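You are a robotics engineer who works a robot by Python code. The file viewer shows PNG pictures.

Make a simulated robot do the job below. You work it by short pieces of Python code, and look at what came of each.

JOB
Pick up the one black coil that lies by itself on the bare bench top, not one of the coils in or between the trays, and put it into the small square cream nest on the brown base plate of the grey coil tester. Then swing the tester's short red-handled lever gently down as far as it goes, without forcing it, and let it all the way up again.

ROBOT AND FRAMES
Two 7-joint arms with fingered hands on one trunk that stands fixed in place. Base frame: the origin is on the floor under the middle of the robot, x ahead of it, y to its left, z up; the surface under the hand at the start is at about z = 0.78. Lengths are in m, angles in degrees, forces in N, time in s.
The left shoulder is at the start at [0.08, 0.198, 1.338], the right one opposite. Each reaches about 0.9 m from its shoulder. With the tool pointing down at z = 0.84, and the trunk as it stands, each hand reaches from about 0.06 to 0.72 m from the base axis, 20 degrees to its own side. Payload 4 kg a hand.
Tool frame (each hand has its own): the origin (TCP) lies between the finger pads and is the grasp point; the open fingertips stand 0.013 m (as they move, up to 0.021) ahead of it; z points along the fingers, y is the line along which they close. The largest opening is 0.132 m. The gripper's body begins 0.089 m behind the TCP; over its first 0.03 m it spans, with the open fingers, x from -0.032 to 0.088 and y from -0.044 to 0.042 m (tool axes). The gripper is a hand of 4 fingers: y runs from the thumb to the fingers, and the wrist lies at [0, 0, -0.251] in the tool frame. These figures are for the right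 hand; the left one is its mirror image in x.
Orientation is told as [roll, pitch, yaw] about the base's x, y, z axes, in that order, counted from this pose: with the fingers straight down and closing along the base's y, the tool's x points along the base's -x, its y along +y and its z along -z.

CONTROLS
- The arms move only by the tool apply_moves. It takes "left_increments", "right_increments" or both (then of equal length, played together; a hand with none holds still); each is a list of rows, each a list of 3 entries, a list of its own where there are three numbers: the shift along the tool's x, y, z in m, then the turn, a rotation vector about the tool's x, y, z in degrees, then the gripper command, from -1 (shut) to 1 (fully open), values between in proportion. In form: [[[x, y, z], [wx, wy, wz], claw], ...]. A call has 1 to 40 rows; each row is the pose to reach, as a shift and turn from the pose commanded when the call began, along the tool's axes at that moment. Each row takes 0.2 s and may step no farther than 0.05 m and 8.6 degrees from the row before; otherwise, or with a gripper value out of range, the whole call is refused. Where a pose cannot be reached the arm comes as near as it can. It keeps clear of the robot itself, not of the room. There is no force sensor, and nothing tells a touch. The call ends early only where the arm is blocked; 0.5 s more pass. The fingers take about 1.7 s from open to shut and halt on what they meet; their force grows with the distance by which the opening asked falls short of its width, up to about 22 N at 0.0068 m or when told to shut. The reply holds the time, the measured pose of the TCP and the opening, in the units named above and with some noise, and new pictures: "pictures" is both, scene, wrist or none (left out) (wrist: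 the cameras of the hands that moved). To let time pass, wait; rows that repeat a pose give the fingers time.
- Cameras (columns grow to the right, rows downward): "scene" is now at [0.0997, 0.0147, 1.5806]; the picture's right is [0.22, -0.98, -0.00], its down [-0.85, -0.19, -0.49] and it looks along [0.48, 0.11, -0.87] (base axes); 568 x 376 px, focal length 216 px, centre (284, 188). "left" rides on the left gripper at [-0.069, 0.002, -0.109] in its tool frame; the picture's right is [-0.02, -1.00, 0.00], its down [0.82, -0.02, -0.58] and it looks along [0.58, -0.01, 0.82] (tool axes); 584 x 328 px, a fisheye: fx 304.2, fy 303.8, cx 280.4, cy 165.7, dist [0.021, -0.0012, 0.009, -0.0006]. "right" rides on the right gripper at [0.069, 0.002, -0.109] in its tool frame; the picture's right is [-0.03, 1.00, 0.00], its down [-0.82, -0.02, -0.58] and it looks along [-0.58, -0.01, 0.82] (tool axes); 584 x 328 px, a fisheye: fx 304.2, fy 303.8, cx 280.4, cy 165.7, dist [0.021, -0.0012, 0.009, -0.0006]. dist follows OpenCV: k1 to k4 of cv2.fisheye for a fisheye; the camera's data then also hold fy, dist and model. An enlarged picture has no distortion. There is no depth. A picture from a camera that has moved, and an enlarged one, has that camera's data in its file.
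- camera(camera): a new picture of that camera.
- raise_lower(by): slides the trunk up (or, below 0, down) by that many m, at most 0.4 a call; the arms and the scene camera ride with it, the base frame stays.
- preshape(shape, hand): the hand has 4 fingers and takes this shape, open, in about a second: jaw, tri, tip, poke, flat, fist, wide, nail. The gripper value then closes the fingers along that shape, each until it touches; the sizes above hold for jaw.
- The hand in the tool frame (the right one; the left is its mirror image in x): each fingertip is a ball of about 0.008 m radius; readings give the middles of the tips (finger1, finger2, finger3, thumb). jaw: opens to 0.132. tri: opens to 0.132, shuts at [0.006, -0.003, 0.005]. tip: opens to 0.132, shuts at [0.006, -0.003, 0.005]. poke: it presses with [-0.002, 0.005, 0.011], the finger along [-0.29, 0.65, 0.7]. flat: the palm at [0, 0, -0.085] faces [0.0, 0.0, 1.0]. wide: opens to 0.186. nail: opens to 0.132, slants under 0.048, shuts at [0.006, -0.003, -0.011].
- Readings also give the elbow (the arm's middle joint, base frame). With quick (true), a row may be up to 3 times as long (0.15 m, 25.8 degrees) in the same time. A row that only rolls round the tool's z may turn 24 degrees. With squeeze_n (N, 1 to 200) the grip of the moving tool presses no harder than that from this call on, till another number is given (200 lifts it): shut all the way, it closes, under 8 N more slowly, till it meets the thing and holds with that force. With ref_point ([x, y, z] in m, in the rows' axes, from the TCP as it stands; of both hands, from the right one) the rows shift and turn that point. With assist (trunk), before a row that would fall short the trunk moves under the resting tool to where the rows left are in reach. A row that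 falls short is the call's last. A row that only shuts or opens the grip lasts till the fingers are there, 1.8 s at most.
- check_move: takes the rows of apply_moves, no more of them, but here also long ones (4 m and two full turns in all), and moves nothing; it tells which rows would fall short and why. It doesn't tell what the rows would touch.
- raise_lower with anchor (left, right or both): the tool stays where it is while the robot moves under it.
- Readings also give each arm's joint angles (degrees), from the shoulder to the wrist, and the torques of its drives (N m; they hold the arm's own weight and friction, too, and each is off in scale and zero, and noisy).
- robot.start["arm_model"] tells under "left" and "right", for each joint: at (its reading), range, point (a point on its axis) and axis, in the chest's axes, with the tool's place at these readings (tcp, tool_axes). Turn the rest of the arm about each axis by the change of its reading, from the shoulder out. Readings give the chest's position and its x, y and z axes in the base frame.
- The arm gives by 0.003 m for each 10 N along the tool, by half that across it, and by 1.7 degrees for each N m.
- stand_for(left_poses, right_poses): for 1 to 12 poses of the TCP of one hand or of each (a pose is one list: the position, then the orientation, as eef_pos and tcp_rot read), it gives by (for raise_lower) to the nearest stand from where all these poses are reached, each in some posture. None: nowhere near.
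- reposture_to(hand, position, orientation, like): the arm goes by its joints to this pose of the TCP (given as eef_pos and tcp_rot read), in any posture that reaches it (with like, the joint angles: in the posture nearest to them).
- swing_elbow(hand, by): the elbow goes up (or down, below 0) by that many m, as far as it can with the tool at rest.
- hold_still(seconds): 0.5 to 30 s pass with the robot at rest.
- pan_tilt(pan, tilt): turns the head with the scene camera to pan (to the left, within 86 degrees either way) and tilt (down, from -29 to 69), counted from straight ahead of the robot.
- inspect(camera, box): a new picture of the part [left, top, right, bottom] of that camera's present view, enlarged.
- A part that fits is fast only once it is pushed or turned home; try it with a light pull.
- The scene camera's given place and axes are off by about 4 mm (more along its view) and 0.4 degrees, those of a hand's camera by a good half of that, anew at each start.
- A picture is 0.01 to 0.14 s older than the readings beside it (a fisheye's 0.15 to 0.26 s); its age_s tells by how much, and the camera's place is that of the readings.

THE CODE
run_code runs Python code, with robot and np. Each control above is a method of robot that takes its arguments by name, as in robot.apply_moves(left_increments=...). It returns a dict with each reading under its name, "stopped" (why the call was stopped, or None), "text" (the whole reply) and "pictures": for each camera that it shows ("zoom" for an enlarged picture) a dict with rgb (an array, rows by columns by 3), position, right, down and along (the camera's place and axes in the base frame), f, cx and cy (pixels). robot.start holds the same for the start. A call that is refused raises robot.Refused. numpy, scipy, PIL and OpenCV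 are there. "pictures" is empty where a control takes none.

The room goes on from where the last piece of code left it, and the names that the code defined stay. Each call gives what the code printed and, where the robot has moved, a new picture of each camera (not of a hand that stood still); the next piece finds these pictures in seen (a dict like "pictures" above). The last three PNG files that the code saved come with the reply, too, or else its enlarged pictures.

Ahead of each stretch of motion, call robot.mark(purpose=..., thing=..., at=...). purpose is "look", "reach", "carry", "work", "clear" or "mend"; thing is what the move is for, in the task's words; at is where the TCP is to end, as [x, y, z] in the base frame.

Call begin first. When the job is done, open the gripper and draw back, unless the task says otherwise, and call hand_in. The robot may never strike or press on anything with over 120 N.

Request:
begin()

```text
The code runs in /workdir/runs/start0.
t: 0.0
left_eef_pos: [0.5539, 0.274, 1.1373]
left_tcp_rot: [0.1, 0.0, -0.1]
left_finger_gap: 0.1321
left_shape: jaw
left_fingertips: [[-0.0187, 0.074, 0.005], [0.0184, 0.0736, 0.0056], [0.0174, -0.0747, 0.0051], [-0.0184, -0.0732, 0.0052]]
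left_joint angles: [9.2, 17.5, 96.0, 4.7, 74.3, -164.0, 155.1]
left_joint torques: [-0.2, 14.08, 11.78, 5.82, -0.1, 0.01, 0.06]
left_elbow: [0.2675, 0.2261, 1.2775]
right_eef_pos: [0.6014, -0.2065, 1.1106]
right_tcp_rot: [0.0, 0.1, 0.0]
right_finger_gap: 0.132
right_shape: jaw
right_fingertips: [[0.0174, 0.0741, 0.006], [-0.0181, 0.074, 0.0045], [-0.0176, -0.0739, 0.0048], [0.0178, -0.0741, 0.0049]]
right_joint angles: [1.0, 25.5, 74.6, 18.2, 105.6, 164.1, 14.6]
right_joint torques: [0.0, 16.08, 17.23, 7.87, -0.07, -0.14, -0.07]
right_elbow: [0.3123, -0.2016, 1.2506]
trunk travel left (down, up): [-0.748, 0.092]
chest position: [0.0048, 0.0005, 1.338]
chest axes: [[1.0, -0.0002, -0.0031], [0.0002, 1.0, -0.0002], [0.0031, 0.0002, 1.0]]
head pan, tilt: [12.6, 60.7]
at 0 s; pictures: scene, right, left
```

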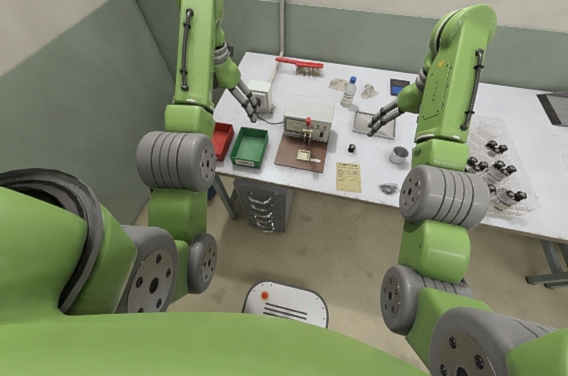

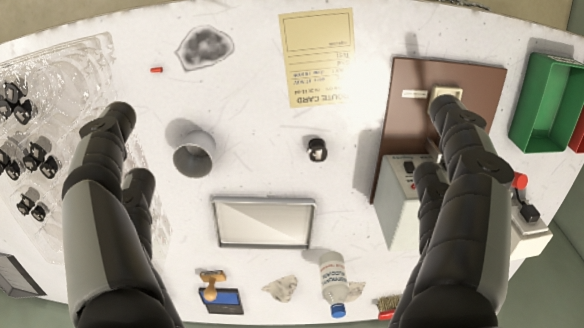

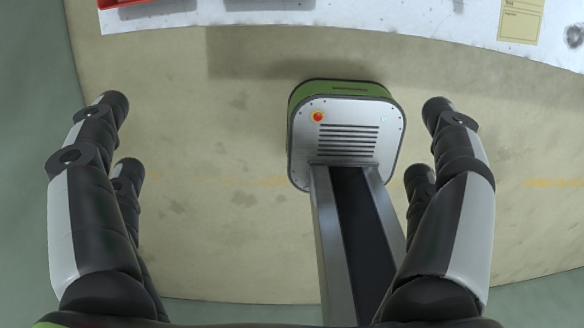

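```python
import numpy as np, json
from PIL import Image
s=robot.start
print(s.keys())
for k,v in s['pictures'].items():
    print(k,{a:(b if a!='rgb' else b.shape) for a,b in v.items()})
print(json.dumps(s['arm_model'],default=lambda x:np.array(x).tolist()))
z1=robot.inspect(camera='scene',box=[265,90,375,190])
z2=robot.inspect(camera='right',box=[280,110,360,190])
z3=robot.inspect(camera='right',box=[360,40,560,260])
for z in (z1,z2,z3):
    v=z['pictures']['zoom']; print({a:(b if a!='rgb' else b.shape) for a,b in v.items()})
```

```text
dict_keys(['stopped', 'text', 't', 'left_eef_pos', 'left_tcp_rot', 'left_finger_gap', 'left_shape', 'left_fingertips', 'left_joint angles', 'left_joint torques', 'left_elbow', 'right_eef_pos', 'right_tcp_rot', 'right_finger_gap', 'right_shape', 'right_fingertips', 'right_joint angles', 'right_joint torques', 'right_elbow', 'trunk travel left (down, up)', 'chest position', 'chest axes', 'head pan, tilt', 'pictures', 'arm_model'])
scene {'position': array([0.0997, 0.0147, 1.5806]), 'right': array([ 2.175e-01, -9.761e-01, -5.000e-04]), 'down': array([-0.8526, -0.1897, -0.4869]), 'along': array([ 0.4751,  0.1063, -0.8735]), 'f': 216.1, 'cx': 284.0, 'cy': 188.0, 'age_s': 0.017, 'rgb': (376, 568, 3)}
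right {'position': array([ 0.5327, -0.2056,  1.2202]), 'right': array([ 2.470e-02,  9.997e-01, -1.000e-04]), 'down': array([ 0.8166, -0.0201,  0.5768]), 'along': array([ 0.5766, -0.0143, -0.8169]), 'f': 304.2, 'cx': 280.4, 'cy': 165.7, 'fy': 303.8, 'dist': array([ 0.021 , -0.0012,  0.009 , -0.0006]), 'model': 'fisheye', 'age_s': 0.219, 'rgb': (328, 584, 3)}
left {'position': array([0.6228, 0.2754, 1.246 ]), 'right': array([ 0.025 , -0.9997, -0.0022]), 'down': array([-0.8142, -0.0216,  0.5801]), 'along': array([-0.5799, -0.0127, -0.8146]), 'f': 304.2, 'cx': 280.4, 'cy': 165.7, 'fy': 303.8, 'dist': array([ 0.021 , -0.0012,  0.009 , -0.0006]), 'model': 'fisheye', 'age_s': 0.211, 'rgb': (328, 584, 3)}
{"left": {"at": [9.2, 17.48, 96.04, 4.72, 74.31, -164.02, 155.09], "range": [[-107.0, 107.0], [-66.0, 124.0], [-26.0, 95.0], [2.0, 147.0], [-164.0, 164.0], [-164.0, 164.0], [-172.0, 172.0]], "point": [[0.0756, 0.1973, 0.1005], [0.0759, 0.1973, 0.0004], [0.1262, 0.2054, -0.1596], [0.2637, 0.2277, -0.0591], [0.3654, 0.2442, -0.0443], [0.5455, 0.2734, 0.0544], [0.5459, 0.2734, -0.0156]], "axis": [[-0.0031, -0.0002, 1.0], [0.1599, -0.9871, 0.0003], [0.1599, -0.9871, 0.0003], [0.1599, -0.9871, 0.0003], [-0.8681, -0.1408, -0.4759], [-0.7885, -0.3648, 0.4952], [-0.0059, -0.0008, 1.0]], "slides": [false, false, false, false, false, false, false], "tcp": [0.547, 0.2736, -0.1969], "tool_axes": [[-1.0, 0.0005, -0.0059], [0.0005, 1.0, 0.0008], [0.0059, 0.0008, -1.0]]}, "right": {"at": [1.03, 25.45, 74.58, 18.18, 105.63, 164.08, 14.61], "range": [[-107.0, 107.0], [-66.0, 124.0], [-26.0, 95.0], [2.0, 147.0], [-164.0, 164.0], [-164.0, 164.0], [-172.0, 172.0]], "point": [[0.0756, -0.1978, 0.1004], [0.0759, -0.1978, 0.0003], [0.1485, -0.1991, -0.1511], [0.3074, -0.2019, -0.0858], [0.4104, -0.2038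, -0.0711], [0.5929, -0.2071, 0.0275], [0.5932, -0.2071, -0.0425]], "axis": [[0.0031, 0.0002, -1.0], [-0.018, -0.9998, -0.0002], [-0.018, -0.9998, -0.0002], [-0.018, -0.9998, -0.0002], [0.8796, -0.0159, 0.4755], [0.8406, 0.2183, -0.4957], [0.0052, 0.0003, -1.0]], "slides": [false, false, false, false, false, false, false], "tcp": [0.5942, -0.207, -0.2238], "tool_axes": [[-1.0, 0.0003, -0.0052], [0.0003, 1.0, 0.0003], [0.0052, 0.0003, -1.0]]}}
{'position': array([0.0997, 0.0147, 1.5806]), 'right': array([ 2.175e-01, -9.761e-01, -5.000e-04]), 'down': array([-0.8526, -0.1897, -0.4869]), 'along': array([ 0.4751,  0.1063, -0.8735]), 'f': 812.5, 'cx': 148.6, 'cy': 368.5, 'age_s': 0.017, 'rgb': (376, 568, 3)}
{'position': array([ 0.5327, -0.2056,  1.2202]), 'right': array([ 2.470e-02,  9.997e-01, -1.000e-04]), 'down': array([ 0.8166, -0.0201,  0.5768]), 'along': array([ 0.5766, -0.0143, -0.8169]), 'f': 2149.9, 'cx': 2.7, 'cy': 407.6, 'age_s': 0.219, 'rgb': (584, 584, 3)}
{'position': array([ 0.5327, -0.2056,  1.2202]), 'right': array([ 2.470e-02,  9.997e-01, -1.000e-04]), 'down': array([ 0.8166, -0.0201,  0.5768]), 'along': array([ 0.5766, -0.0143, -0.8169]), 'f': 532.5, 'cx': -142.7, 'cy': 336.9, 'age_s': 0.219, 'rgb': (584, 584, 3)}
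at 0 s; pictures: 002_zoom.png, 003_zoom.png, 004_zoom.png
```

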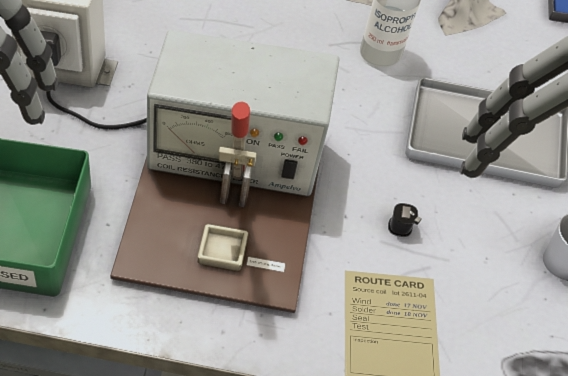

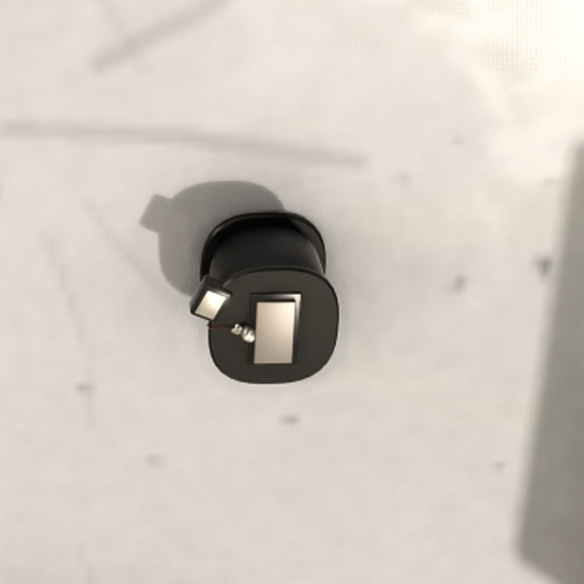

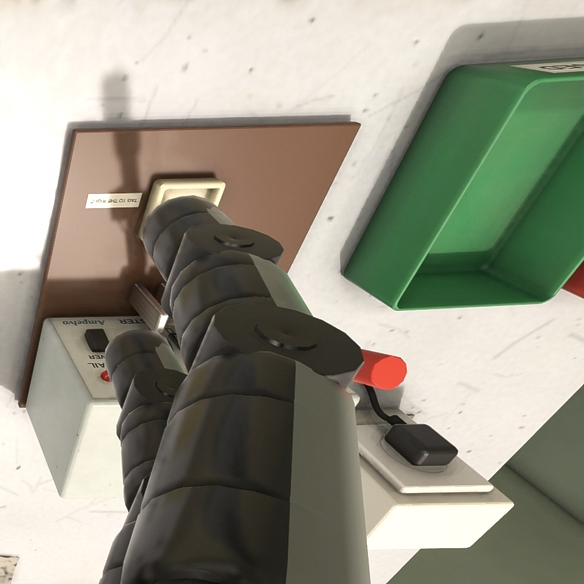

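```python
Z={}
def zoom(cam,box,name=None):
    v=robot.inspect(camera=cam,box=box)['pictures']['zoom']
    if name: Z[name]=v
    print(name,{a:(b if a!='rgb' else b.shape) for a,b in v.items()})
    return v
Z['s0']=z1['pictures']['zoom'];Z['rcoil']=z2['pictures']['zoom'];Z['rt']=z3['pictures']['zoom']
a=zoom('scene',[285,135,330,170],'snest')
b=zoom('scene',[285,110,335,150],'slever')
c=zoom('right',[395,65,470,125],'rnest')
```

```text
snest {'position': array([0.0997, 0.0147, 1.5806]), 'right': array([ 2.175e-01, -9.761e-01, -5.000e-04]), 'down': array([-0.8526, -0.1897, -0.4869]), 'along': array([ 0.4751,  0.1063, -0.8735]), 'f': 2321.5, 'cx': 31.5, 'cy': 569.4, 'age_s': 0.017, 'rgb': (376, 568, 3)}
slever {'position': array([0.0997, 0.0147, 1.5806]), 'right': array([ 2.175e-01, -9.761e-01, -5.000e-04]), 'down': array([-0.8526, -0.1897, -0.4869]), 'along': array([ 0.4751,  0.1063, -0.8735]), 'f': 2031.3, 'cx': 39.6, 'cy': 733.2, 'age_s': 0.017, 'rgb': (376, 568, 3)}
rnest {'position': array([ 0.5327, -0.2056,  1.2202]), 'right': array([ 2.470e-02,  9.997e-01, -1.000e-04]), 'down': array([ 0.8166, -0.0201,  0.5768]), 'along': array([ 0.5766, -0.0143, -0.8169]), 'f': 1695.4, 'cx': -672.8, 'cy': 745.5, 'age_s': 0.219, 'rgb': (584, 584, 3)}
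at 0 s; pictures: 005_zoom.png, 006_zoom.png, 007_zoom.png
```

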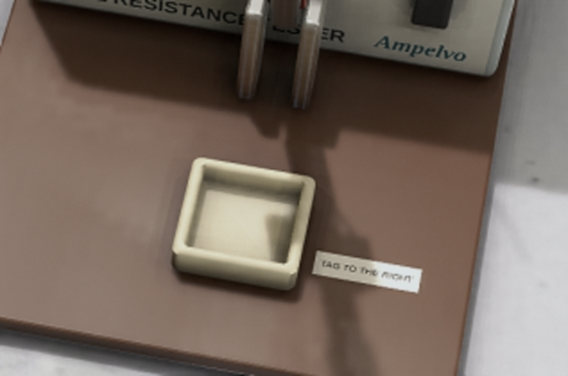

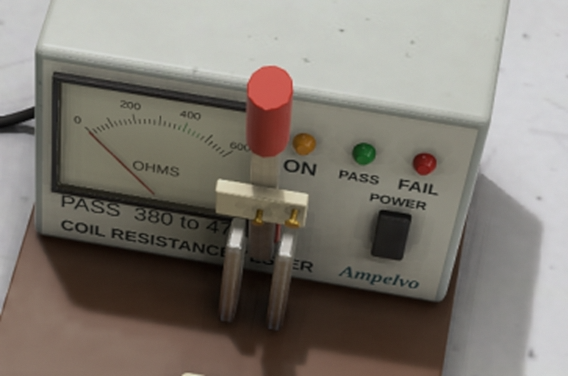

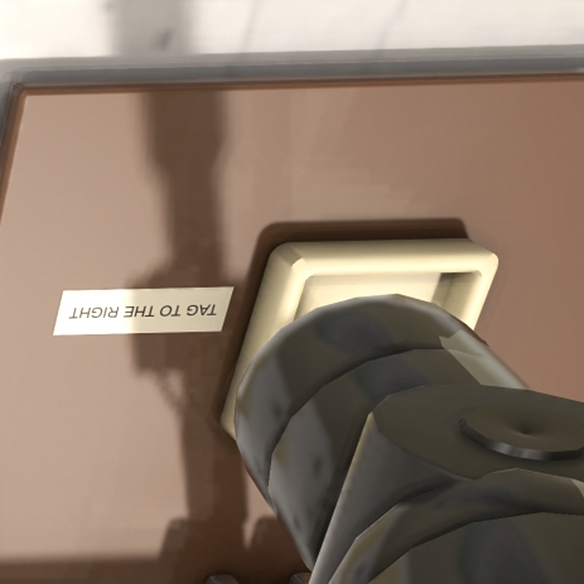

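```python
import cv2
def ray(c,u,v):
    if c.get('model')=='fisheye':
        K=np.array([[c['f'],0,c['cx']],[0,c['fy'],c['cy']],[0,0,1.]])
        p=cv2.fisheye.undistortPoints(np.array([[[u,v]]],float),K,np.array(c['dist'],float))[0,0]
        x,y=p
    else:
        x=(u-c['cx'])/c['f'];y=(v-c['cy'])/c['f']
    d=np.array(c['along'])+x*np.array(c['right'])+y*np.array(c['down'])
    return np.array(c['position'],float),d/np.linalg.norm(d)
def onz(c,u,v,z):
    o,d=ray(c,u,v);return o+d*(z-o[2])/d[2]
def tri(*obs):
    A=np.zeros((3,3));b=np.zeros(3);R=[]
    for c,u,v in obs:
        o,d=ray(c,u,v);M=np.eye(3)-np.outer(d,d);A+=M;b+=M@o;R.append((o,M))
    p=np.linalg.solve(A,b)
    return p,[float(np.linalg.norm(M@(p-o))) for o,M in R]
def proj(c,p):
    q=np.array(p)-c['position'];x,y,z=q@c['right'],q@c['down'],q@c['along']
    if c.get('model')=='fisheye':
        K=np.array([[c['f'],0,c['cx']],[0,c['fy'],c['cy']],[0,0,1.]])
        return cv2.fisheye.distortPoints(np.array([[[x/z,y/z]]]),K,np.array(c['dist'],float))[0,0]
    return np.array([c['cx']+c['f']*x/z,c['cy']+c['f']*y/z])
np.set_printoptions(precision=4,suppress=True)
a=zoom('scene',[340,138,364,160],'scoil')
print('plate near right',tri((Z['s0'],296,310),(Z['rt'],74,130)))
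print('plate near left',tri((Z['s0'],111,277),(Z['rt'],360,123)))
print('label',tri((Z['snest'],316,250),(Z['rnest'],219,331)),tri((Z['snest'],419,292),(Z['rnest'],64,290)))
print('nest near right top',tri((Z['snest'],294,270),(Z['rnest'],295,255)))
print('nest near left top',tri((Z['snest'],177,249),(Z['rnest'],490,255)))
print('handle top',tri((Z['slever'],270,87),(Z['rt'],390,371)))
```

```text
scoil {'position': array([0.0997, 0.0147, 1.5806]), 'right': array([ 0.2175, -0.9761, -0.0005]), 'down': array([-0.8526, -0.1897, -0.4869]), 'along': array([ 0.4751,  0.1063, -0.8735]), 'f': 3457.6, 'cx': -804.0, 'cy': 812.0, 'age_s': 0.017, 'rgb': (376, 568, 3)}
plate near right (array([ 0.6446, -0.0393,  0.7874]), [0.00011042167004648312, 0.0001104216700464733])
plate near left (array([0.6451, 0.1828, 0.7853]), [0.0003757206584869782, 0.0003757206584870895])
label (array([0.7085, 0.0274, 0.7877]), [0.00024254584813613109, 0.0002425458481360114]) (array([ 0.6949, -0.0179,  0.7903]), [0.0006888156824503543, 0.0006888156824503099])
nest near right top (array([0.684 , 0.0338, 0.8023]), [0.0008471950665508333, 0.0008471950665511658])
nest near left top (array([0.6854, 0.0834, 0.801 ]), [0.0005292882025872597, 0.0005292882025871848])
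handle top (array([0.7088, 0.0588, 1.0115]), [0.0009779594945118612, 0.0009779594945117905])
at 0 s; pictures: 008_zoom.png
```

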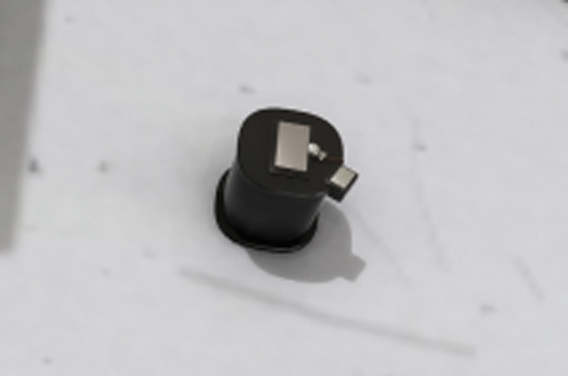

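```python
S=Z['scoil'];Rr=Z['rcoil']
for a,b in [((307,170),(257,302)),((274,166),(295,303)),((277,121),(292,364)),((309,125),(254,363)),((343,178),(210,302))]:
    print(tri((S,*a),(Rr,*b)))
def up(v,f,box,name):
    im=Image.fromarray(v['rgb']).crop(box);im=im.resize((im.width*f,im.height*f),Image.BICUBIC)
    a=np.array(im).astype(float)/255
    Image.fromarray((a**0.55*255).astype(np.uint8)).save(name)
up(S,4,(190,90,390,270),'a.png');up(Rr,4,(170,190,370,400),'b.png');up(Z['snest'],4,(150,140,340,310),'c.png')
```

```text
(array([ 0.7954, -0.1549,  0.8071]), [0.0009705639881874493, 0.000970563988187579])
(array([ 0.7971, -0.146 ,  0.8047]), [0.0011668405455625393, 0.0011668405455624211])
(array([ 0.8139, -0.1457,  0.8049]), [0.0010894782778461086, 0.0010894782778461851])
(array([ 0.8127, -0.1546,  0.8063]), [0.00080768877427586, 0.0008076887742755924])
(array([ 0.7961, -0.1654,  0.8055]), [0.0010037138314616444, 0.0010037138314615726])
at 0 s; pictures: a.png, b.png, c.png
```

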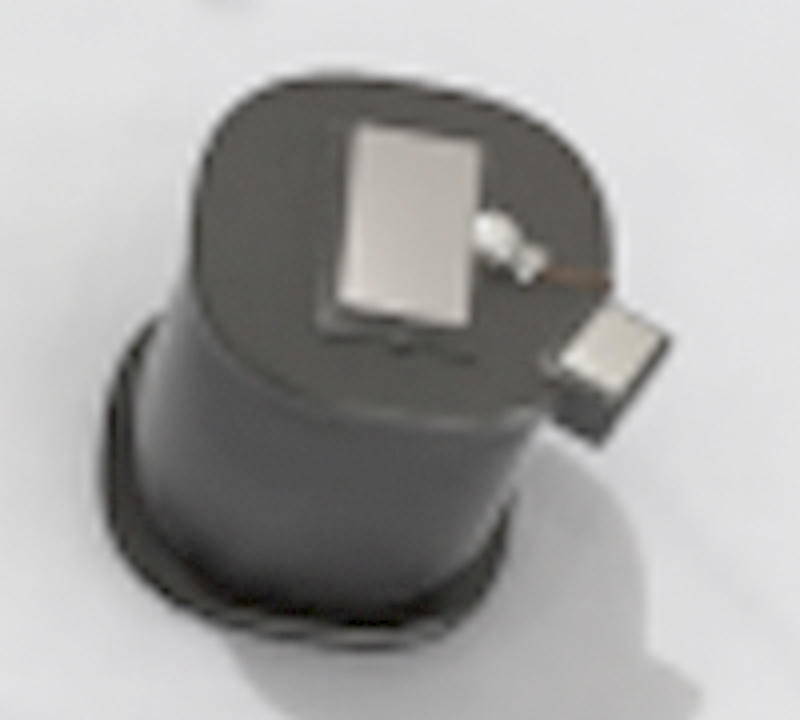

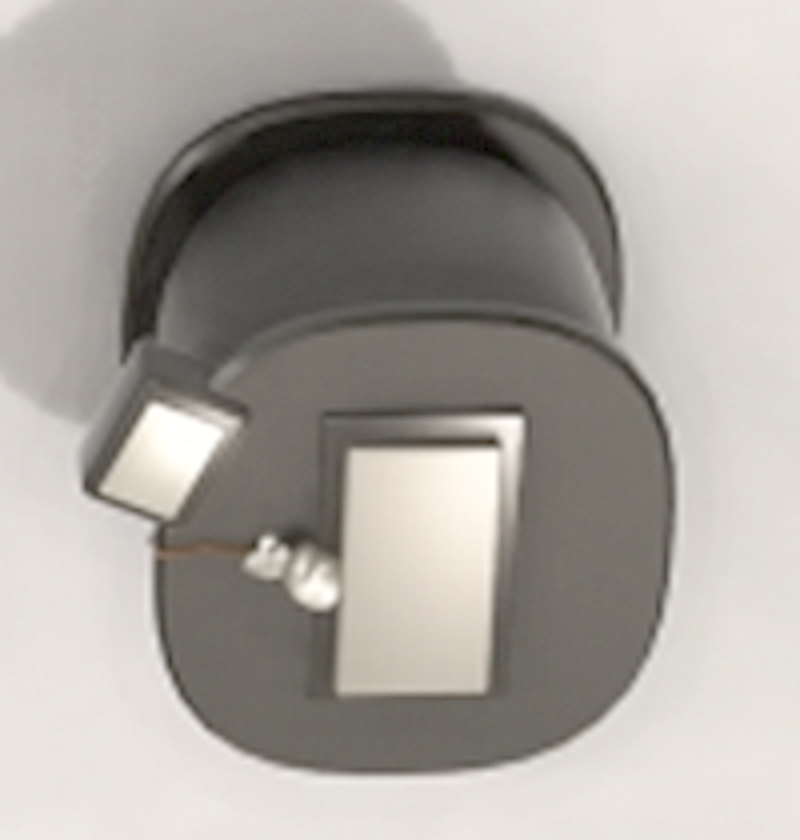

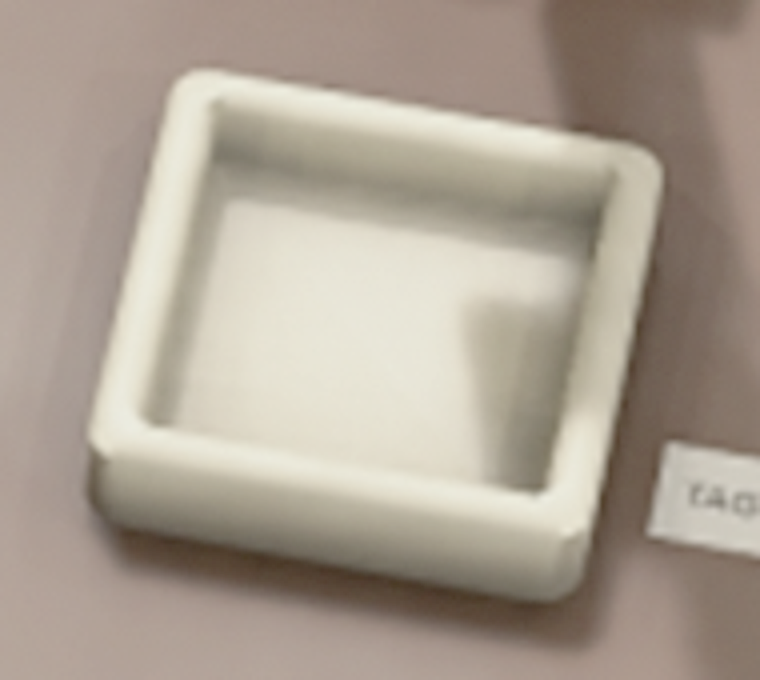

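```python
for a,b in [((35,166),(545,265)),((103,167),(460,283)),((246,90),(289,420)),((420,148),(84,386)),((363,77),(153,460))]:
    print(tri((S,*a),(Rr,*b)))
def pb(u,v): return (170+u/4,190+v/4)
def pa(u,v): return (190+u/4,90+v/4)
for z in (0.80,0.805,0.81,0.815):
    print(z,[onz(Rr,*pb(*p),z) for p in [(155,560),(676,510),(440,312),(400,775)]])
for z in (0.765,0.77,0.775,0.78):
    print(z,[onz(Rr,*pb(*p),z) for p in [(122,330),(623,290),(390,90)]])
def pc(u,v): return (150+u/4,140+v/4)
for z in (0.80,0.803):
  print('inner',[onz(Z['snest'],*pc(*p),z) for p in [(215,97),(617,163),(548,497),(140,425)]])
  print('outer',[onz(Z['snest'],*pc(*p),z) for p in [(178,62),(668,145),(590,540),(85,455)]])
a=zoom('left',[90,0,300,60],'l0')
a=zoom('scene',[275,95,345,180],'stest')
```

```text
(array([ 0.805 , -0.0825,  0.7783]), [0.0007925656250574672, 0.0007925656250575421])
(array([ 0.8101, -0.1023,  0.7774]), [0.0009576555031247635, 0.0009576555031247684])
(array([ 0.8498, -0.1416,  0.777 ]), [0.0012117733155649392, 0.00121177331556502])
(array([ 0.8376, -0.1935,  0.7778]), [0.0011858517399335564, 0.0011858517399336752])
(array([ 0.8616, -0.1756,  0.7776]), [0.000833282714505431, 0.0008332827145053768])
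0.8 [array([ 0.8083, -0.1643,  0.8   ]), array([ 0.8056, -0.1342,  0.8   ]), array([ 0.7918, -0.1486,  0.8   ]), array([ 0.8239, -0.1493,  0.8   ])]
0.805 [array([ 0.805 , -0.1648,  0.805 ]), array([ 0.8023, -0.135 ,  0.805 ]), array([ 0.7887, -0.1493,  0.805 ]), array([ 0.8205, -0.15  ,  0.805 ])]
0.81 [array([ 0.8018, -0.1653,  0.81  ]), array([ 0.7991, -0.1359,  0.81  ]), array([ 0.7856, -0.1499,  0.81  ]), array([ 0.817 , -0.1507,  0.81  ])]
0.815 [array([ 0.7985, -0.1658,  0.815 ]), array([ 0.7959, -0.1367,  0.815 ]), array([ 0.7825, -0.1506,  0.815 ]), array([ 0.8135, -0.1514,  0.815 ])]
0.765 [array([ 0.8142, -0.1635,  0.765 ]), array([ 0.812 , -0.1326,  0.765 ]), array([ 0.7974, -0.1477,  0.765 ])]
0.77 [array([ 0.8111, -0.1639,  0.77  ]), array([ 0.809 , -0.1334,  0.77  ]), array([ 0.7945, -0.1483,  0.77  ])]
0.775 [array([ 0.808 , -0.1644,  0.775 ]), array([ 0.8059, -0.1342,  0.775 ]), array([ 0.7916, -0.1489,  0.775 ])]
0.78 [array([ 0.8049, -0.1649,  0.78  ]), array([ 0.8028, -0.135 ,  0.78  ]), array([ 0.7887, -0.1496,  0.78  ])]
inner [array([0.7333, 0.081 , 0.8   ]), array([0.7338, 0.0377, 0.8   ]), array([0.689 , 0.0377, 0.8   ]), array([0.6889, 0.0807, 0.8   ])]
outer [array([0.7371, 0.0857, 0.8   ]), array([0.7374, 0.0328, 0.8   ]), array([0.6845, 0.0325, 0.8   ]), array([0.6838, 0.0856, 0.8   ])]
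inner [array([0.7308, 0.0808, 0.803 ]), array([0.7314, 0.0377, 0.803 ]), array([0.6867, 0.0376, 0.803 ]), array([0.6866, 0.0805, 0.803 ])]
outer [array([0.7346, 0.0855, 0.803 ]), array([0.7349, 0.0328, 0.803 ]), array([0.6822, 0.0324, 0.803 ]), array([0.6816, 0.0853, 0.803 ])]
l0 {'position': array([0.6228, 0.2754, 1.246 ]), 'right': array([ 0.025 , -0.9997, -0.0022]), 'down': array([-0.8142, -0.0216,  0.5801]), 'along': array([-0.5799, -0.0127, -0.8146]), 'f': 667.9, 'cx': 536.4, 'cy': 646.6, 'age_s': 0.211, 'rgb': (584, 584, 3)}
stest {'position': array([0.0997, 0.0147, 1.5806]), 'right': array([ 0.2175, -0.9761, -0.0005]), 'down': array([-0.8526, -0.1897, -0.4869]), 'along': array([ 0.4751,  0.1063, -0.8735]), 'f': 955.9, 'cx': 169.0, 'cy': 411.4, 'age_s': 0.017, 'rgb': (376, 568, 3)}
at 0 s; pictures: 009_zoom.png, 010_zoom.png
```

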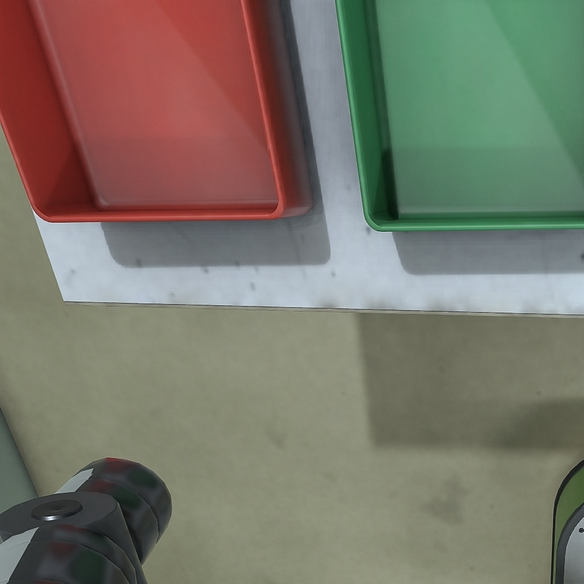

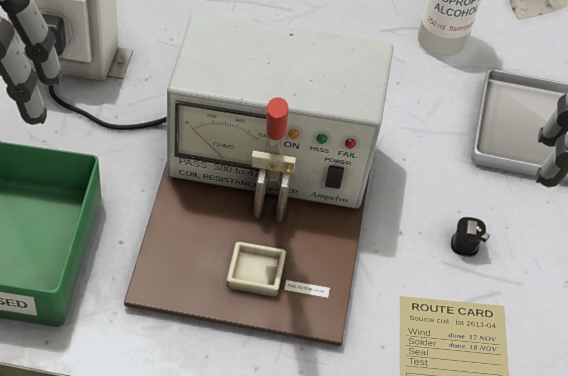

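```python
from scipy.spatial.transform import Rotation as Rot, Slerp
R0=np.diag([-1.,1,-1])
def Rm(rpy): return Rot.from_euler('xyz',rpy,degrees=True).as_matrix()@R0
def rpy(R): return Rot.from_matrix(R@R0.T).as_euler('xyz',degrees=True)
P=[[0.805,-0.15,0.80,0,-35,0],[0.71,0.059,0.81,0,-35,0],[0.716,0.059,0.995,0,-25,0],[0.61,0.059,0.84,0,-55,0]]
def sf(P):
    try:
        r=robot.stand_for(right_poses=P);print(r['text'])
    except robot.Refused as e: print('ref',e)
sf(P)
for p in P: sf([p])
sf([[0.805,-0.15,0.80,0,-30,0]]);sf([[0.805,-0.15,0.80,0,-25,0]]);sf([[0.805,-0.15,0.80,0,-40,0]])
sf([[0.716,0.059,0.995,0,0,0]])
# lever parts on the plane y=0.059 etc
print('post foot near right',tri((Z['slever'],274,328),(Z['rt'],135,285)))
print('tester front right bottom',tri((Z['slever'],443,300),(Z['rt'],45,319)))
print('tester front right top',tri((Z['slever'],487,128),(Z['rt'],92,399)))
print('tester back right top',tri((Z['s0'],339,55),(Z['rt'],62,497)))
a=zoom('right',[415,130,465,180],'rpost')
a=zoom('right',[495,160,545,210],'rhandle')
```

```text
by: -0.2
by: -0.3
by: -0.3
by: -0.1
by: -0.1
by: -0.3
by: None
by: -0.3
by: None
post foot near right (array([0.7857, 0.047 , 0.7864]), [0.00031074382855388673, 0.00031074382855395254])
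tester front right bottom (array([ 0.8165, -0.0332,  0.7935]), [0.00073150112451754, 0.0007315011245177468])
tester front right top (array([ 0.8106, -0.033 ,  0.9146]), [0.0003533940187730026, 0.0003533940187729427])
tester back right top (array([ 0.9277, -0.033 ,  0.9155]), [0.0007855305378240649, 0.0007855305378239824])
rpost {'position': array([ 0.5327, -0.2056,  1.2202]), 'right': array([ 0.0247,  0.9997, -0.0001]), 'down': array([ 0.8166, -0.0201,  0.5768]), 'along': array([ 0.5766, -0.0143, -0.8169]), 'f': 2178.6, 'cx': -974.5, 'cy': 379.4, 'age_s': 0.219, 'rgb': (584, 584, 3)}
rhandle {'position': array([ 0.5327, -0.2056,  1.2202]), 'right': array([ 0.0247,  0.9997, -0.0001]), 'down': array([ 0.8166, -0.0201,  0.5768]), 'along': array([ 0.5766, -0.0143, -0.8169]), 'f': 1823.1, 'cx': -1529.0, 'cy': 137.0, 'age_s': 0.219, 'rgb': (584, 584, 3)}
at 0 s; pictures: scene, 020_zoom.png, 021_zoom.png
```

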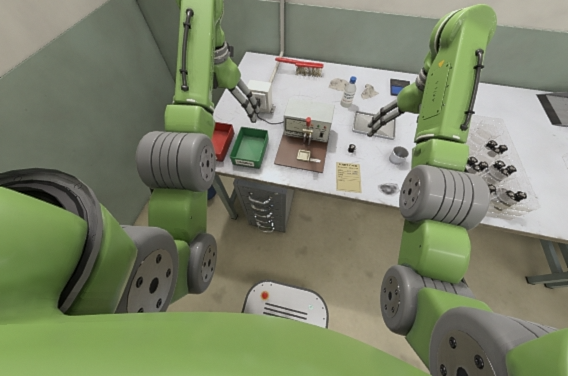

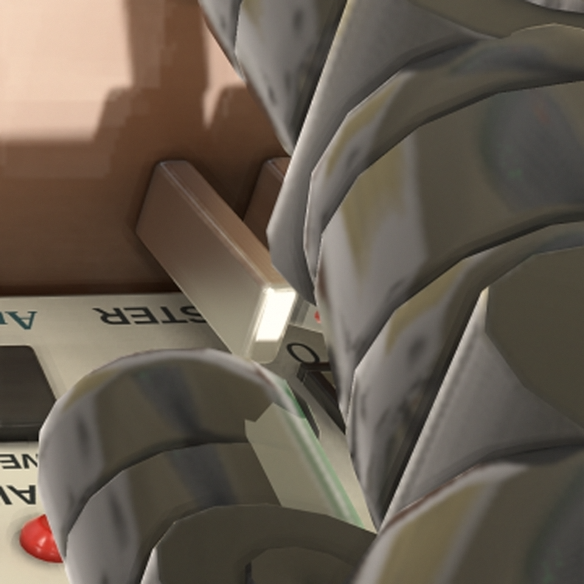

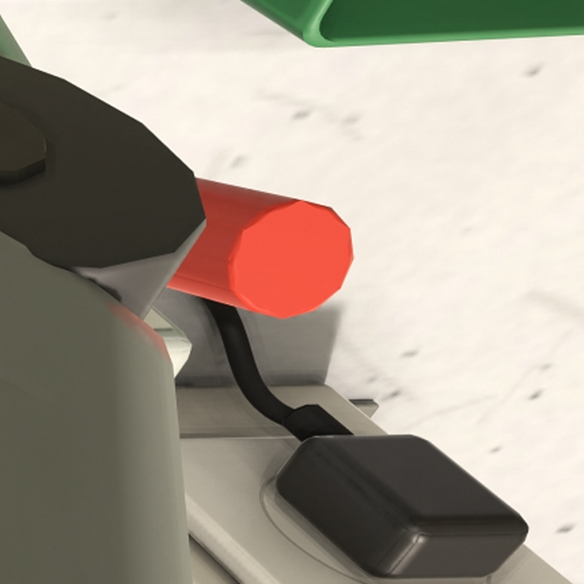

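```python
from scipy.optimize import least_squares
AM=s['arm_model']['right']
q0=np.array(AM['at']);RNG=np.array(AM['range']);PT=np.array(AM['point']);AX=np.array(AM['axis'])
T0=np.array(AM['tcp']);TA=np.array(AM['tool_axes']).T
CH=np.array(s['chest position']);CA=np.array(s['chest axes']).T
def fk(q,ch=CH,ca=CA,pts=False):
    R=np.eye(3);t=np.zeros(3);L=[]
    for i in range(7):
        L.append(ch+ca@(R@PT[i]+t))
        Ri=Rot.from_rotvec(AX[i]/np.linalg.norm(AX[i])*np.radians(q[i]-q0[i])).as_matrix()
        t=t+R@(PT[i]-Ri@PT[i]);R=R@Ri
    p=ch+ca@(R@T0+t);Q=ca@R@TA
    return (p,Q,L) if pts else (p,Q)
print(fk(q0))
def ik(p,R,qi,dz):
    ch=CH+[0,0,dz]
    def f(q):
        a,B=fk(q,ch)
        return np.r_[(a-p)*1000,Rot.from_matrix(B@R.T).as_rotvec(degrees=True)*3,(q-qi)*0.003]
    qi=np.clip(qi,RNG[:,0]+.01,RNG[:,1]-.01)
    r=least_squares(f,qi,bounds=(RNG[:,0],RNG[:,1]))
    return r.x,np.linalg.norm(r.fun[:6])
np.set_printoptions(precision=4,suppress=True,linewidth=170)
for dz in (-0.15,-0.2,-0.25):
    print('dz',dz);q=q0.copy()
    for p in [[0.805,-0.15,0.80,0,-35,0],[0.805,-0.15,0.80,0,-40,0],[0.71,0.059,0.81,0,-35,0],[0.71,0.059,0.81,0,-40,0],[0.716,0.059,0.995,0,-25,0],[0.716,0.059,0.995,0,-40,0],[0.61,0.059,0.84,0,-55,0],[0.61,0.059,0.84,0,-75,0]]:
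        q,e=ik(np.array(p[:3]),Rm(p[3:]),q,dz);print(p,np.round(q),round(e,2))
```

```text
(array([ 0.5983, -0.2067,  1.1124]), array([[-1.    ,  0.0005,  0.0021],
       [ 0.0005,  1.    ,  0.0001],
       [-0.0021,  0.0001, -1.    ]]))
dz -0.15
[0.805, -0.15, 0.8, 0, -35, 0] [ -5.  40.  26.  28. 158.  69.  76.] 0.0
[0.805, -0.15, 0.8, 0, -40, 0] [ -5.  33.  28.  33. 159.  65.  78.] 0.0
[0.71, 0.059, 0.81, 0, -35, 0] [-28.  27.  36.  38. 140.  83.  96.] 0.0
[0.71, 0.059, 0.81, 0, -40, 0] [-29.  22.  37.  42. 138.  78.  99.] 0.0
[0.716, 0.059, 0.995, 0, -25, 0] [-26.  51.  43.  20. 133. 112.  77.] 0.0
[0.716, 0.059, 0.995, 0, -40, 0] [-28.  31.  52.  38. 130. 102.  82.] 0.0
[0.61, 0.059, 0.84, 0, -55, 0] [-38.  -7.  47.  70. 124.  78. 108.] 0.0
[0.61, 0.059, 0.84, 0, -75, 0] [-42.  -9.  35.  74. 106.  57. 136.] 0.0
dz -0.2
[0.805, -0.15, 0.8, 0, -35, 0] [ -5.  39.  32.  30. 155.  78.  73.] 0.0
[0.805, -0.15, 0.8, 0, -40, 0] [ -5.  33.  34.  36. 156.  73.  75.] 0.0
[0.71, 0.059, 0.81, 0, -35, 0] [-28.  27.  41.  38. 137.  90.  91.] 0.0
[0.71, 0.059, 0.81, 0, -40, 0] [-29.  23.  42.  43. 136.  86.  94.] 0.0
[0.716, 0.059, 0.995, 0, -25, 0] [-26.  58.  42.  18. 130. 117.  74.] 0.0
[0.716, 0.059, 0.995, 0, -40, 0] [-28.  37.  53.  36. 127. 108.  78.] 0.0
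[0.61, 0.059, 0.84, 0, -55, 0] [-38.  -6.  50.  74. 123.  86. 100.] 0.0
[0.61, 0.059, 0.84, 0, -75, 0] [-42. -10.  39.  79. 110.  62. 126.] 0.0
dz -0.25
[0.805, -0.15, 0.8, 0, -35, 0] [ -5.  40.  35.  31. 152.  85.  70.] 0.0
[0.805, -0.15, 0.8, 0, -40, 0] [ -5.  34.  38.  37. 153.  81.  72.] 0.0
[0.71, 0.059, 0.81, 0, -35, 0] [-28.  29.  45.  39. 135.  98.  86.] 0.0
[0.71, 0.059, 0.81, 0, -40, 0] [-29.  24.  46.  43. 134.  93.  89.] 0.0
[0.716, 0.059, 0.995, 0, -25, 0] [-26.  66.  38.  16. 128. 121.  71.] 0.0
[0.716, 0.059, 0.995, 0, -40, 0] [-28.  44.  51.  34. 125. 114.  74.] 0.0
[0.61, 0.059, 0.84, 0, -55, 0] [-38.  -2.  50.  77. 120.  95.  92.] 0.0
[0.61, 0.059, 0.84, 0, -75, 0] [-42.  -8.  40.  85. 112.  69. 115.] 0.0
at 0 s; pictures: none, as the robot has not moved
```

```python
robot.mark(purpose='reach',thing='the lone black coil',at=[0.805,-0.15,0.805])
r=robot.preshape(shape='tip',hand='right');print(r['text'])
Z['r1']=robot.camera(camera='right')['pictures']['right']
Image.fromarray(Z['r1']['rgb']).save('r1.png')
r=robot.raise_lower(by=-0.2);print(r['text'])
```

```text
t: 0.9
left_eef_pos: [0.5541, 0.2743, 1.1376]
left_tcp_rot: [0.1, 0.1, -0.1]
left_finger_gap: 0.1321
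left_shape: jaw
left_fingertips: [[-0.0187, 0.074, 0.005], [0.0184, 0.0736, 0.0056], [0.0174, -0.0747, 0.0051], [-0.0184, -0.0732, 0.0052]]
left_joint angles: [9.2, 17.7, 96.0, 4.5, 74.3, -164.0, 155.1]
left_joint torques: [-0.23, 13.68, 11.93, 5.91, -0.09, 0.0, 0.07]
left_elbow: [0.2666, 0.2275, 1.2781]
right_eef_pos: [0.601, -0.2066, 1.1108]
right_tcp_rot: [0.0, 0.1, 0.0]
right_finger_gap: 0.132
right_shape: tip
right_fingertips: [[0.0174, 0.0741, 0.006], [-0.0181, 0.074, 0.0045], [-0.0176, -0.0739, 0.0048], [0.0178, -0.0741, 0.0049]]
right_joint angles: [1.1, 25.4, 74.8, 18.0, 105.5, 164.2, 14.5]
right_joint torques: [-0.1, 16.11, 17.13, 7.88, -0.01, -0.14, -0.15]
right_elbow: [0.3103, -0.199, 1.2521]
trunk travel left (down, up): [-0.748, 0.092]
chest position: [0.0049, 0.0005, 1.338]
chest axes: [[1.0, 0.0, -0.0031], [0.0, 1.0, -0.0002], [0.0031, 0.0002, 1.0]]
head pan, tilt: [12.6, 60.7]
t: 3.8
left_eef_pos: [0.5547, 0.2741, 0.9381]
left_tcp_rot: [0.1, 0.0, -0.1]
left_finger_gap: 0.1321
left_shape: jaw
left_fingertips: [[-0.0187, 0.074, 0.005], [0.0184, 0.0736, 0.0056], [0.0174, -0.0747, 0.0051], [-0.0184, -0.0732, 0.0052]]
left_joint angles: [9.2, 16.8, 94.9, 6.6, 75.0, -164.7, 155.8]
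left_joint torques: [-0.09, 13.66, 11.59, 6.07, -0.19, 0.1, 0.03]
left_elbow: [0.2697, 0.227, 1.0783]
right_eef_pos: [0.5997, -0.2064, 0.9104]
right_tcp_rot: [0.0, 0.1, 0.0]
right_finger_gap: 0.132
right_shape: tip
right_fingertips: [[0.0174, 0.0741, 0.006], [-0.0181, 0.074, 0.0045], [-0.0176, -0.0739, 0.0048], [0.0178, -0.0741, 0.0049]]
right_joint angles: [1.0, 25.0, 73.3, 20.1, 104.8, 164.9, 13.8]
right_joint torques: [0.34, 15.06, 17.3, 7.66, 0.0, -0.23, -0.03]
right_elbow: [0.3107, -0.1996, 1.0526]
trunk travel left (down, up): [-0.548, 0.292]
chest position: [0.0024, -0.0002, 1.1432]
chest axes: [[1.0, 0.0, -0.0029], [0.0, 1.0, -0.0002], [0.0029, 0.0002, 1.0]]
head pan, tilt: [12.6, 60.7]
at 4 s; pictures: scene, right, left, r1.png
```

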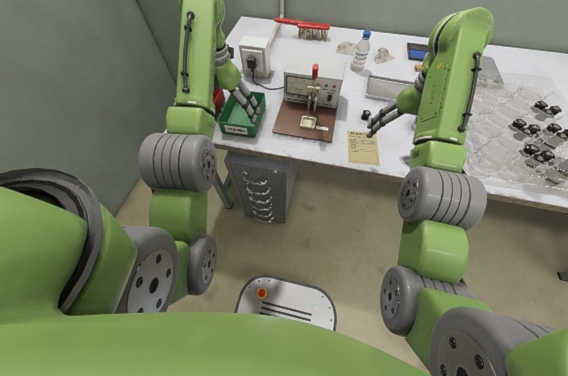

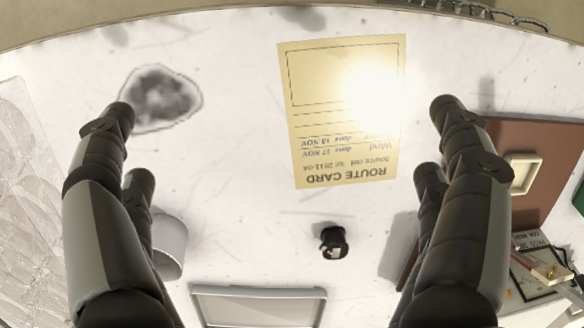

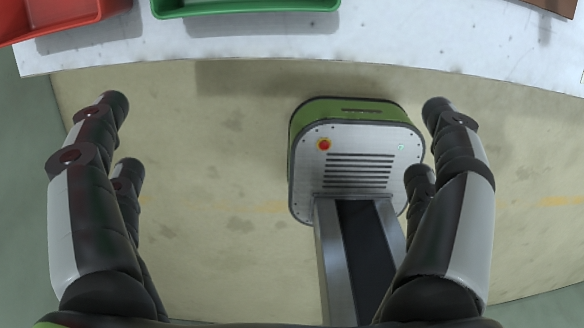

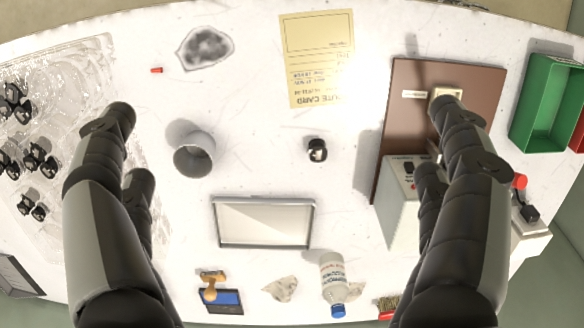

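```python
Z['r2']=seen['right'];Z['s2']=seen['scene']
a=zoom('right',[305,215,365,275],'rcoil2')
a=zoom('right',[490,220,584,320],'rlever2')
a=zoom('right',[490,140,555,205],'rnest2')
```

```text
rcoil2 {'position': array([ 0.5328, -0.2043,  1.021 ]), 'right': array([ 0.0271,  0.9997, -0.0005]), 'down': array([ 0.8169, -0.0219,  0.5762]), 'along': array([ 0.576 , -0.0161, -0.8173]), 'f': 2178.6, 'cx': -121.4, 'cy': -305.8, 'age_s': 0.22, 'rgb': (584, 584, 3)}
rlever2 {'position': array([ 0.5328, -0.2043,  1.021 ]), 'right': array([ 0.0271,  0.9997, -0.0005]), 'down': array([ 0.8169, -0.0219,  0.5762]), 'along': array([ 0.576 , -0.0161, -0.8173]), 'f': 688.0, 'cx': -565.5, 'cy': -74.0, 'age_s': 0.22, 'rgb': (584, 584, 3)}
rnest2 {'position': array([ 0.5328, -0.2043,  1.021 ]), 'right': array([ 0.0271,  0.9997, -0.0005]), 'down': array([ 0.8169, -0.0219,  0.5762]), 'along': array([ 0.576 , -0.0161, -0.8173]), 'f': 1392.0, 'cx': -1130.2, 'cy': 248.9, 'age_s': 0.22, 'rgb': (584, 584, 3)}
at 4 s; pictures: 027_zoom.png, 028_zoom.png, 029_zoom.png
```

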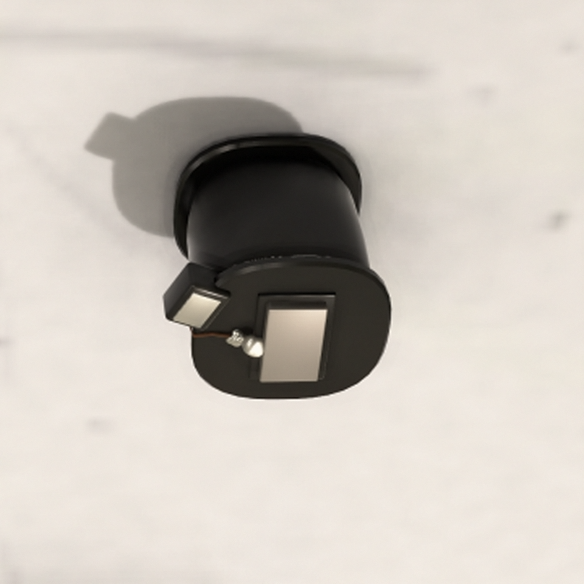

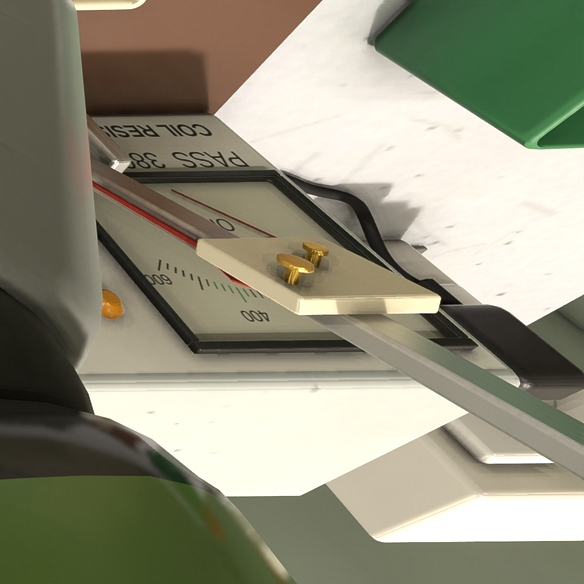

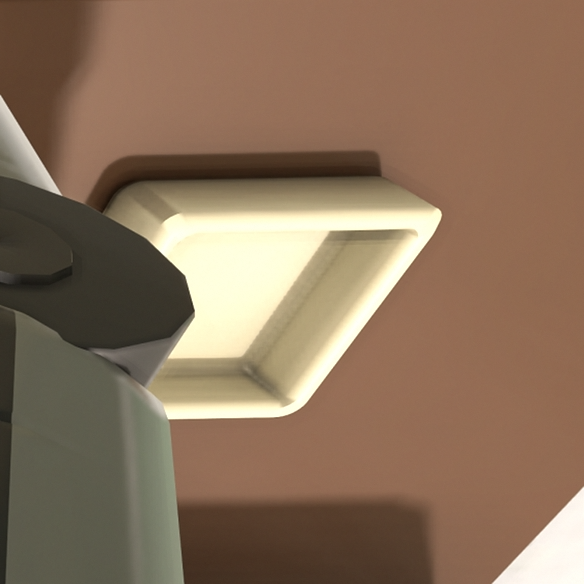

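```python
a=zoom('scene',[280,58,350,115],'slever2')
a=zoom('scene',[290,105,335,135],'snest2')
a=zoom('scene',[350,104,384,127],'scoil2')
```

```text
slever2 {'position': array([0.0989, 0.0147, 1.3858]), 'right': array([ 0.2177, -0.976 , -0.0004]), 'down': array([-0.8525, -0.1899, -0.487 ]), 'along': array([ 0.4753,  0.1064, -0.8734]), 'f': 1425.5, 'cx': 79.5, 'cy': 857.5, 'age_s': 0.018, 'rgb': (376, 568, 3)}
snest2 {'position': array([0.0989, 0.0147, 1.3858]), 'right': array([ 0.2177, -0.976 , -0.0004]), 'down': array([-0.8525, -0.1899, -0.487 ]), 'along': array([ 0.4753,  0.1064, -0.8734]), 'f': 2708.4, 'cx': -73.2, 'cy': 1040.3, 'age_s': 0.018, 'rgb': (376, 568, 3)}
scoil2 {'position': array([0.0989, 0.0147, 1.3858]), 'right': array([ 0.2177, -0.976 , -0.0004]), 'down': array([-0.8525, -0.1899, -0.487 ]), 'along': array([ 0.4753,  0.1064, -0.8734]), 'f': 3457.6, 'cx': -1044.0, 'cy': 1348.0, 'age_s': 0.018, 'rgb': (376, 568, 3)}
at 4 s; pictures: 030_zoom.png, 031_zoom.png, 032_zoom.png
```

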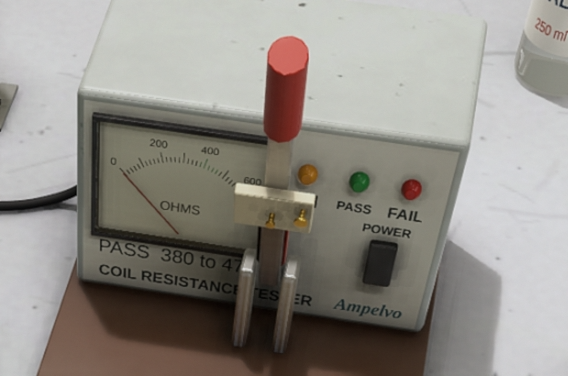

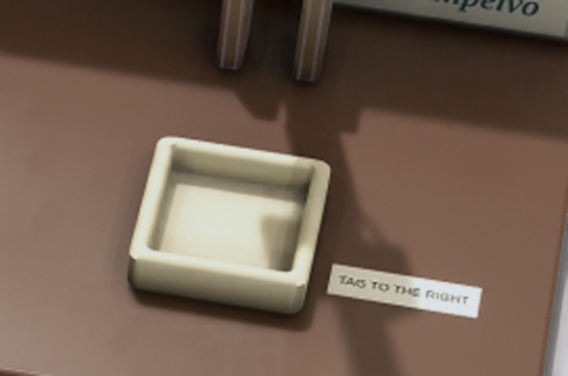

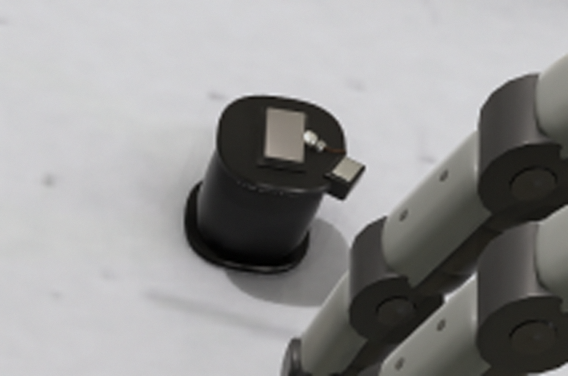

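```python
R2=Z['rcoil2'];S2=Z['scoil2']
core=[[(307,170),(257,302),(267,309),(303,162)],[(274,166),(295,303),(327,310),(265,158)],[(277,121),(292,364),(317,381),(267,108)],[(309,125),(254,363),(260,381),(305,113)],[(343,178),(210,302),(198,309),(348,169)]]
for c in core:
    print(tri((S,*c[0]),(Rr,*c[1]),(R2,*c[2]),(S2,*c[3]))[0], tri((Rr,*c[1]),(R2,*c[2])))
print('specks',tri((Rr,545,265),(R2,560,219)) ,tri((Rr,460,283),(R2,560,219)),tri((Rr,289,420),(R2,98,425)),tri((Rr,404,177),(R2,482,92)))
L=Z['rlever2'];SL=Z['slever2']
print('pin c',tri((L,315,247),(SL,271,223),(Z['slever'],260,219)))
print('pin r',tri((L,295,263),(SL,301,222),(Z['slever'],295,222)))
print('block up right',tri((L,299,301),(SL,312,205)),'up left',tri((L,440,297),(SL,235,196)),'low right',tri((L,198,240),(SL,311,232)))
print('handle top',tri((Z['slever'],270,87),(Z['rhandle'],291,260),(SL,288,55)))
print('post top',tri((Z['rpost'],275,315),(SL,291,266),(Z['slever'],287,238)))
N=Z['rnest2'];SN=Z['snest2']
print('nest inner near-left',tri((N,418,234),(SN,147,248)),'far-left',tri((N,293,405),(SN,173,147)),'near right',tri((N,172,240),(SN,293,271)))
print('floor far-left',tri((N,243,366),(SN,172,172)))
for z in (0.80,0.802):
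  print('inner',[onz(SN,*p,z) for p in [(173,146),(316,167),(293,271),(146,249)]])
  print('inner r',[onz(N,*p,z) for p in [(293,405),(172,240),(418,234)]])
```

```text
[ 0.7927 -0.1547  0.8108] (array([ 0.7945, -0.1543,  0.8098]), [0.00032855571637373254, 0.0003285557163736188])
[ 0.7933 -0.1459  0.8102] (array([ 0.7949, -0.1456,  0.8099]), [0.00047931094225000766, 0.00047931094224996484])
[ 0.81   -0.1457  0.8102] (array([ 0.8117, -0.1455,  0.8097]), [0.0003841597170519025, 0.0003841597170518213])
[ 0.8094 -0.1545  0.8108] (array([ 0.811 , -0.1543,  0.8101]), [0.0003969374470971303, 0.0003969374470970802])
[ 0.7924 -0.1651  0.8108] (array([ 0.7942, -0.1647,  0.8099]), [0.0005269541480925109, 0.0005269541480924624])
specks (array([ 0.8045, -0.0929,  0.7838]), [0.009530341374478916, 0.009530341374478748]) (array([ 0.8078, -0.1024,  0.7823]), [0.0005422043514323658, 0.0005422043514324167]) (array([ 0.8245, -0.1621,  0.8106]), [0.01608763777255708, 0.01608763777255711]) (array([ 0.7788, -0.1184,  0.782 ]), [0.00025438383522094005, 0.0002543838352208883])
pin c (array([0.7414, 0.0583, 0.9069]), [0.0012161771275224957, 0.001302170472369271, 0.00013274150577253157])
pin r (array([0.7372, 0.0428, 0.9134]), [0.000688258143591708, 0.001047062559968348, 0.0004310244654068206])
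block up right (array([0.7421, 0.0391, 0.9213]), [0.00015118154032119722, 0.00015118154032095995]) up left (array([0.7408, 0.0779, 0.9212]), [7.53962563665118e-05, 7.539625636637001e-05]) low right (array([0.7522, 0.0379, 0.8976]), [0.0008313754283733378, 0.0008313754283729845])
handle top (array([0.7093, 0.0583, 1.013 ]), [0.0007046294011833016, 0.0016137670389691472, 0.0019072186475748492])
post top (array([0.7885, 0.0468, 0.8468]), [0.0020114099634069875, 0.0012139675266650402, 0.0008748303744106075])
nest inner near-left (array([0.6876, 0.0802, 0.8067]), [0.00043012053899489254, 0.00043012053899499467]) far-left (array([0.7295, 0.08  , 0.8073]), [0.0004193519108451103, 0.000419351910845207]) near right (array([0.6893, 0.0372, 0.805 ]), [0.0002207102645099527, 0.00022071026450980012])
floor far-left (array([0.7299, 0.0795, 0.796 ]), [0.0005331203806651, 0.0005331203806651921])
inner [array([0.7373, 0.0808, 0.8   ]), array([0.7379, 0.0371, 0.8   ]), array([0.6941, 0.0373, 0.8   ]), array([0.6934, 0.0811, 0.8   ])]
inner r [array([0.7368, 0.0902, 0.8   ]), array([0.6932, 0.043 , 0.8   ]), array([0.693 , 0.0896, 0.8   ])]
inner [array([0.7351, 0.0806, 0.802 ]), array([0.7357, 0.037 , 0.802 ]), array([0.692 , 0.0372, 0.802 ]), array([0.6914, 0.0809, 0.802 ])]
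inner r [array([0.735 , 0.0875, 0.802 ]), array([0.6917, 0.0408, 0.802 ]), array([0.6916, 0.087 , 0.802 ])]
at 4 s; pictures: none, as the robot has not moved
```

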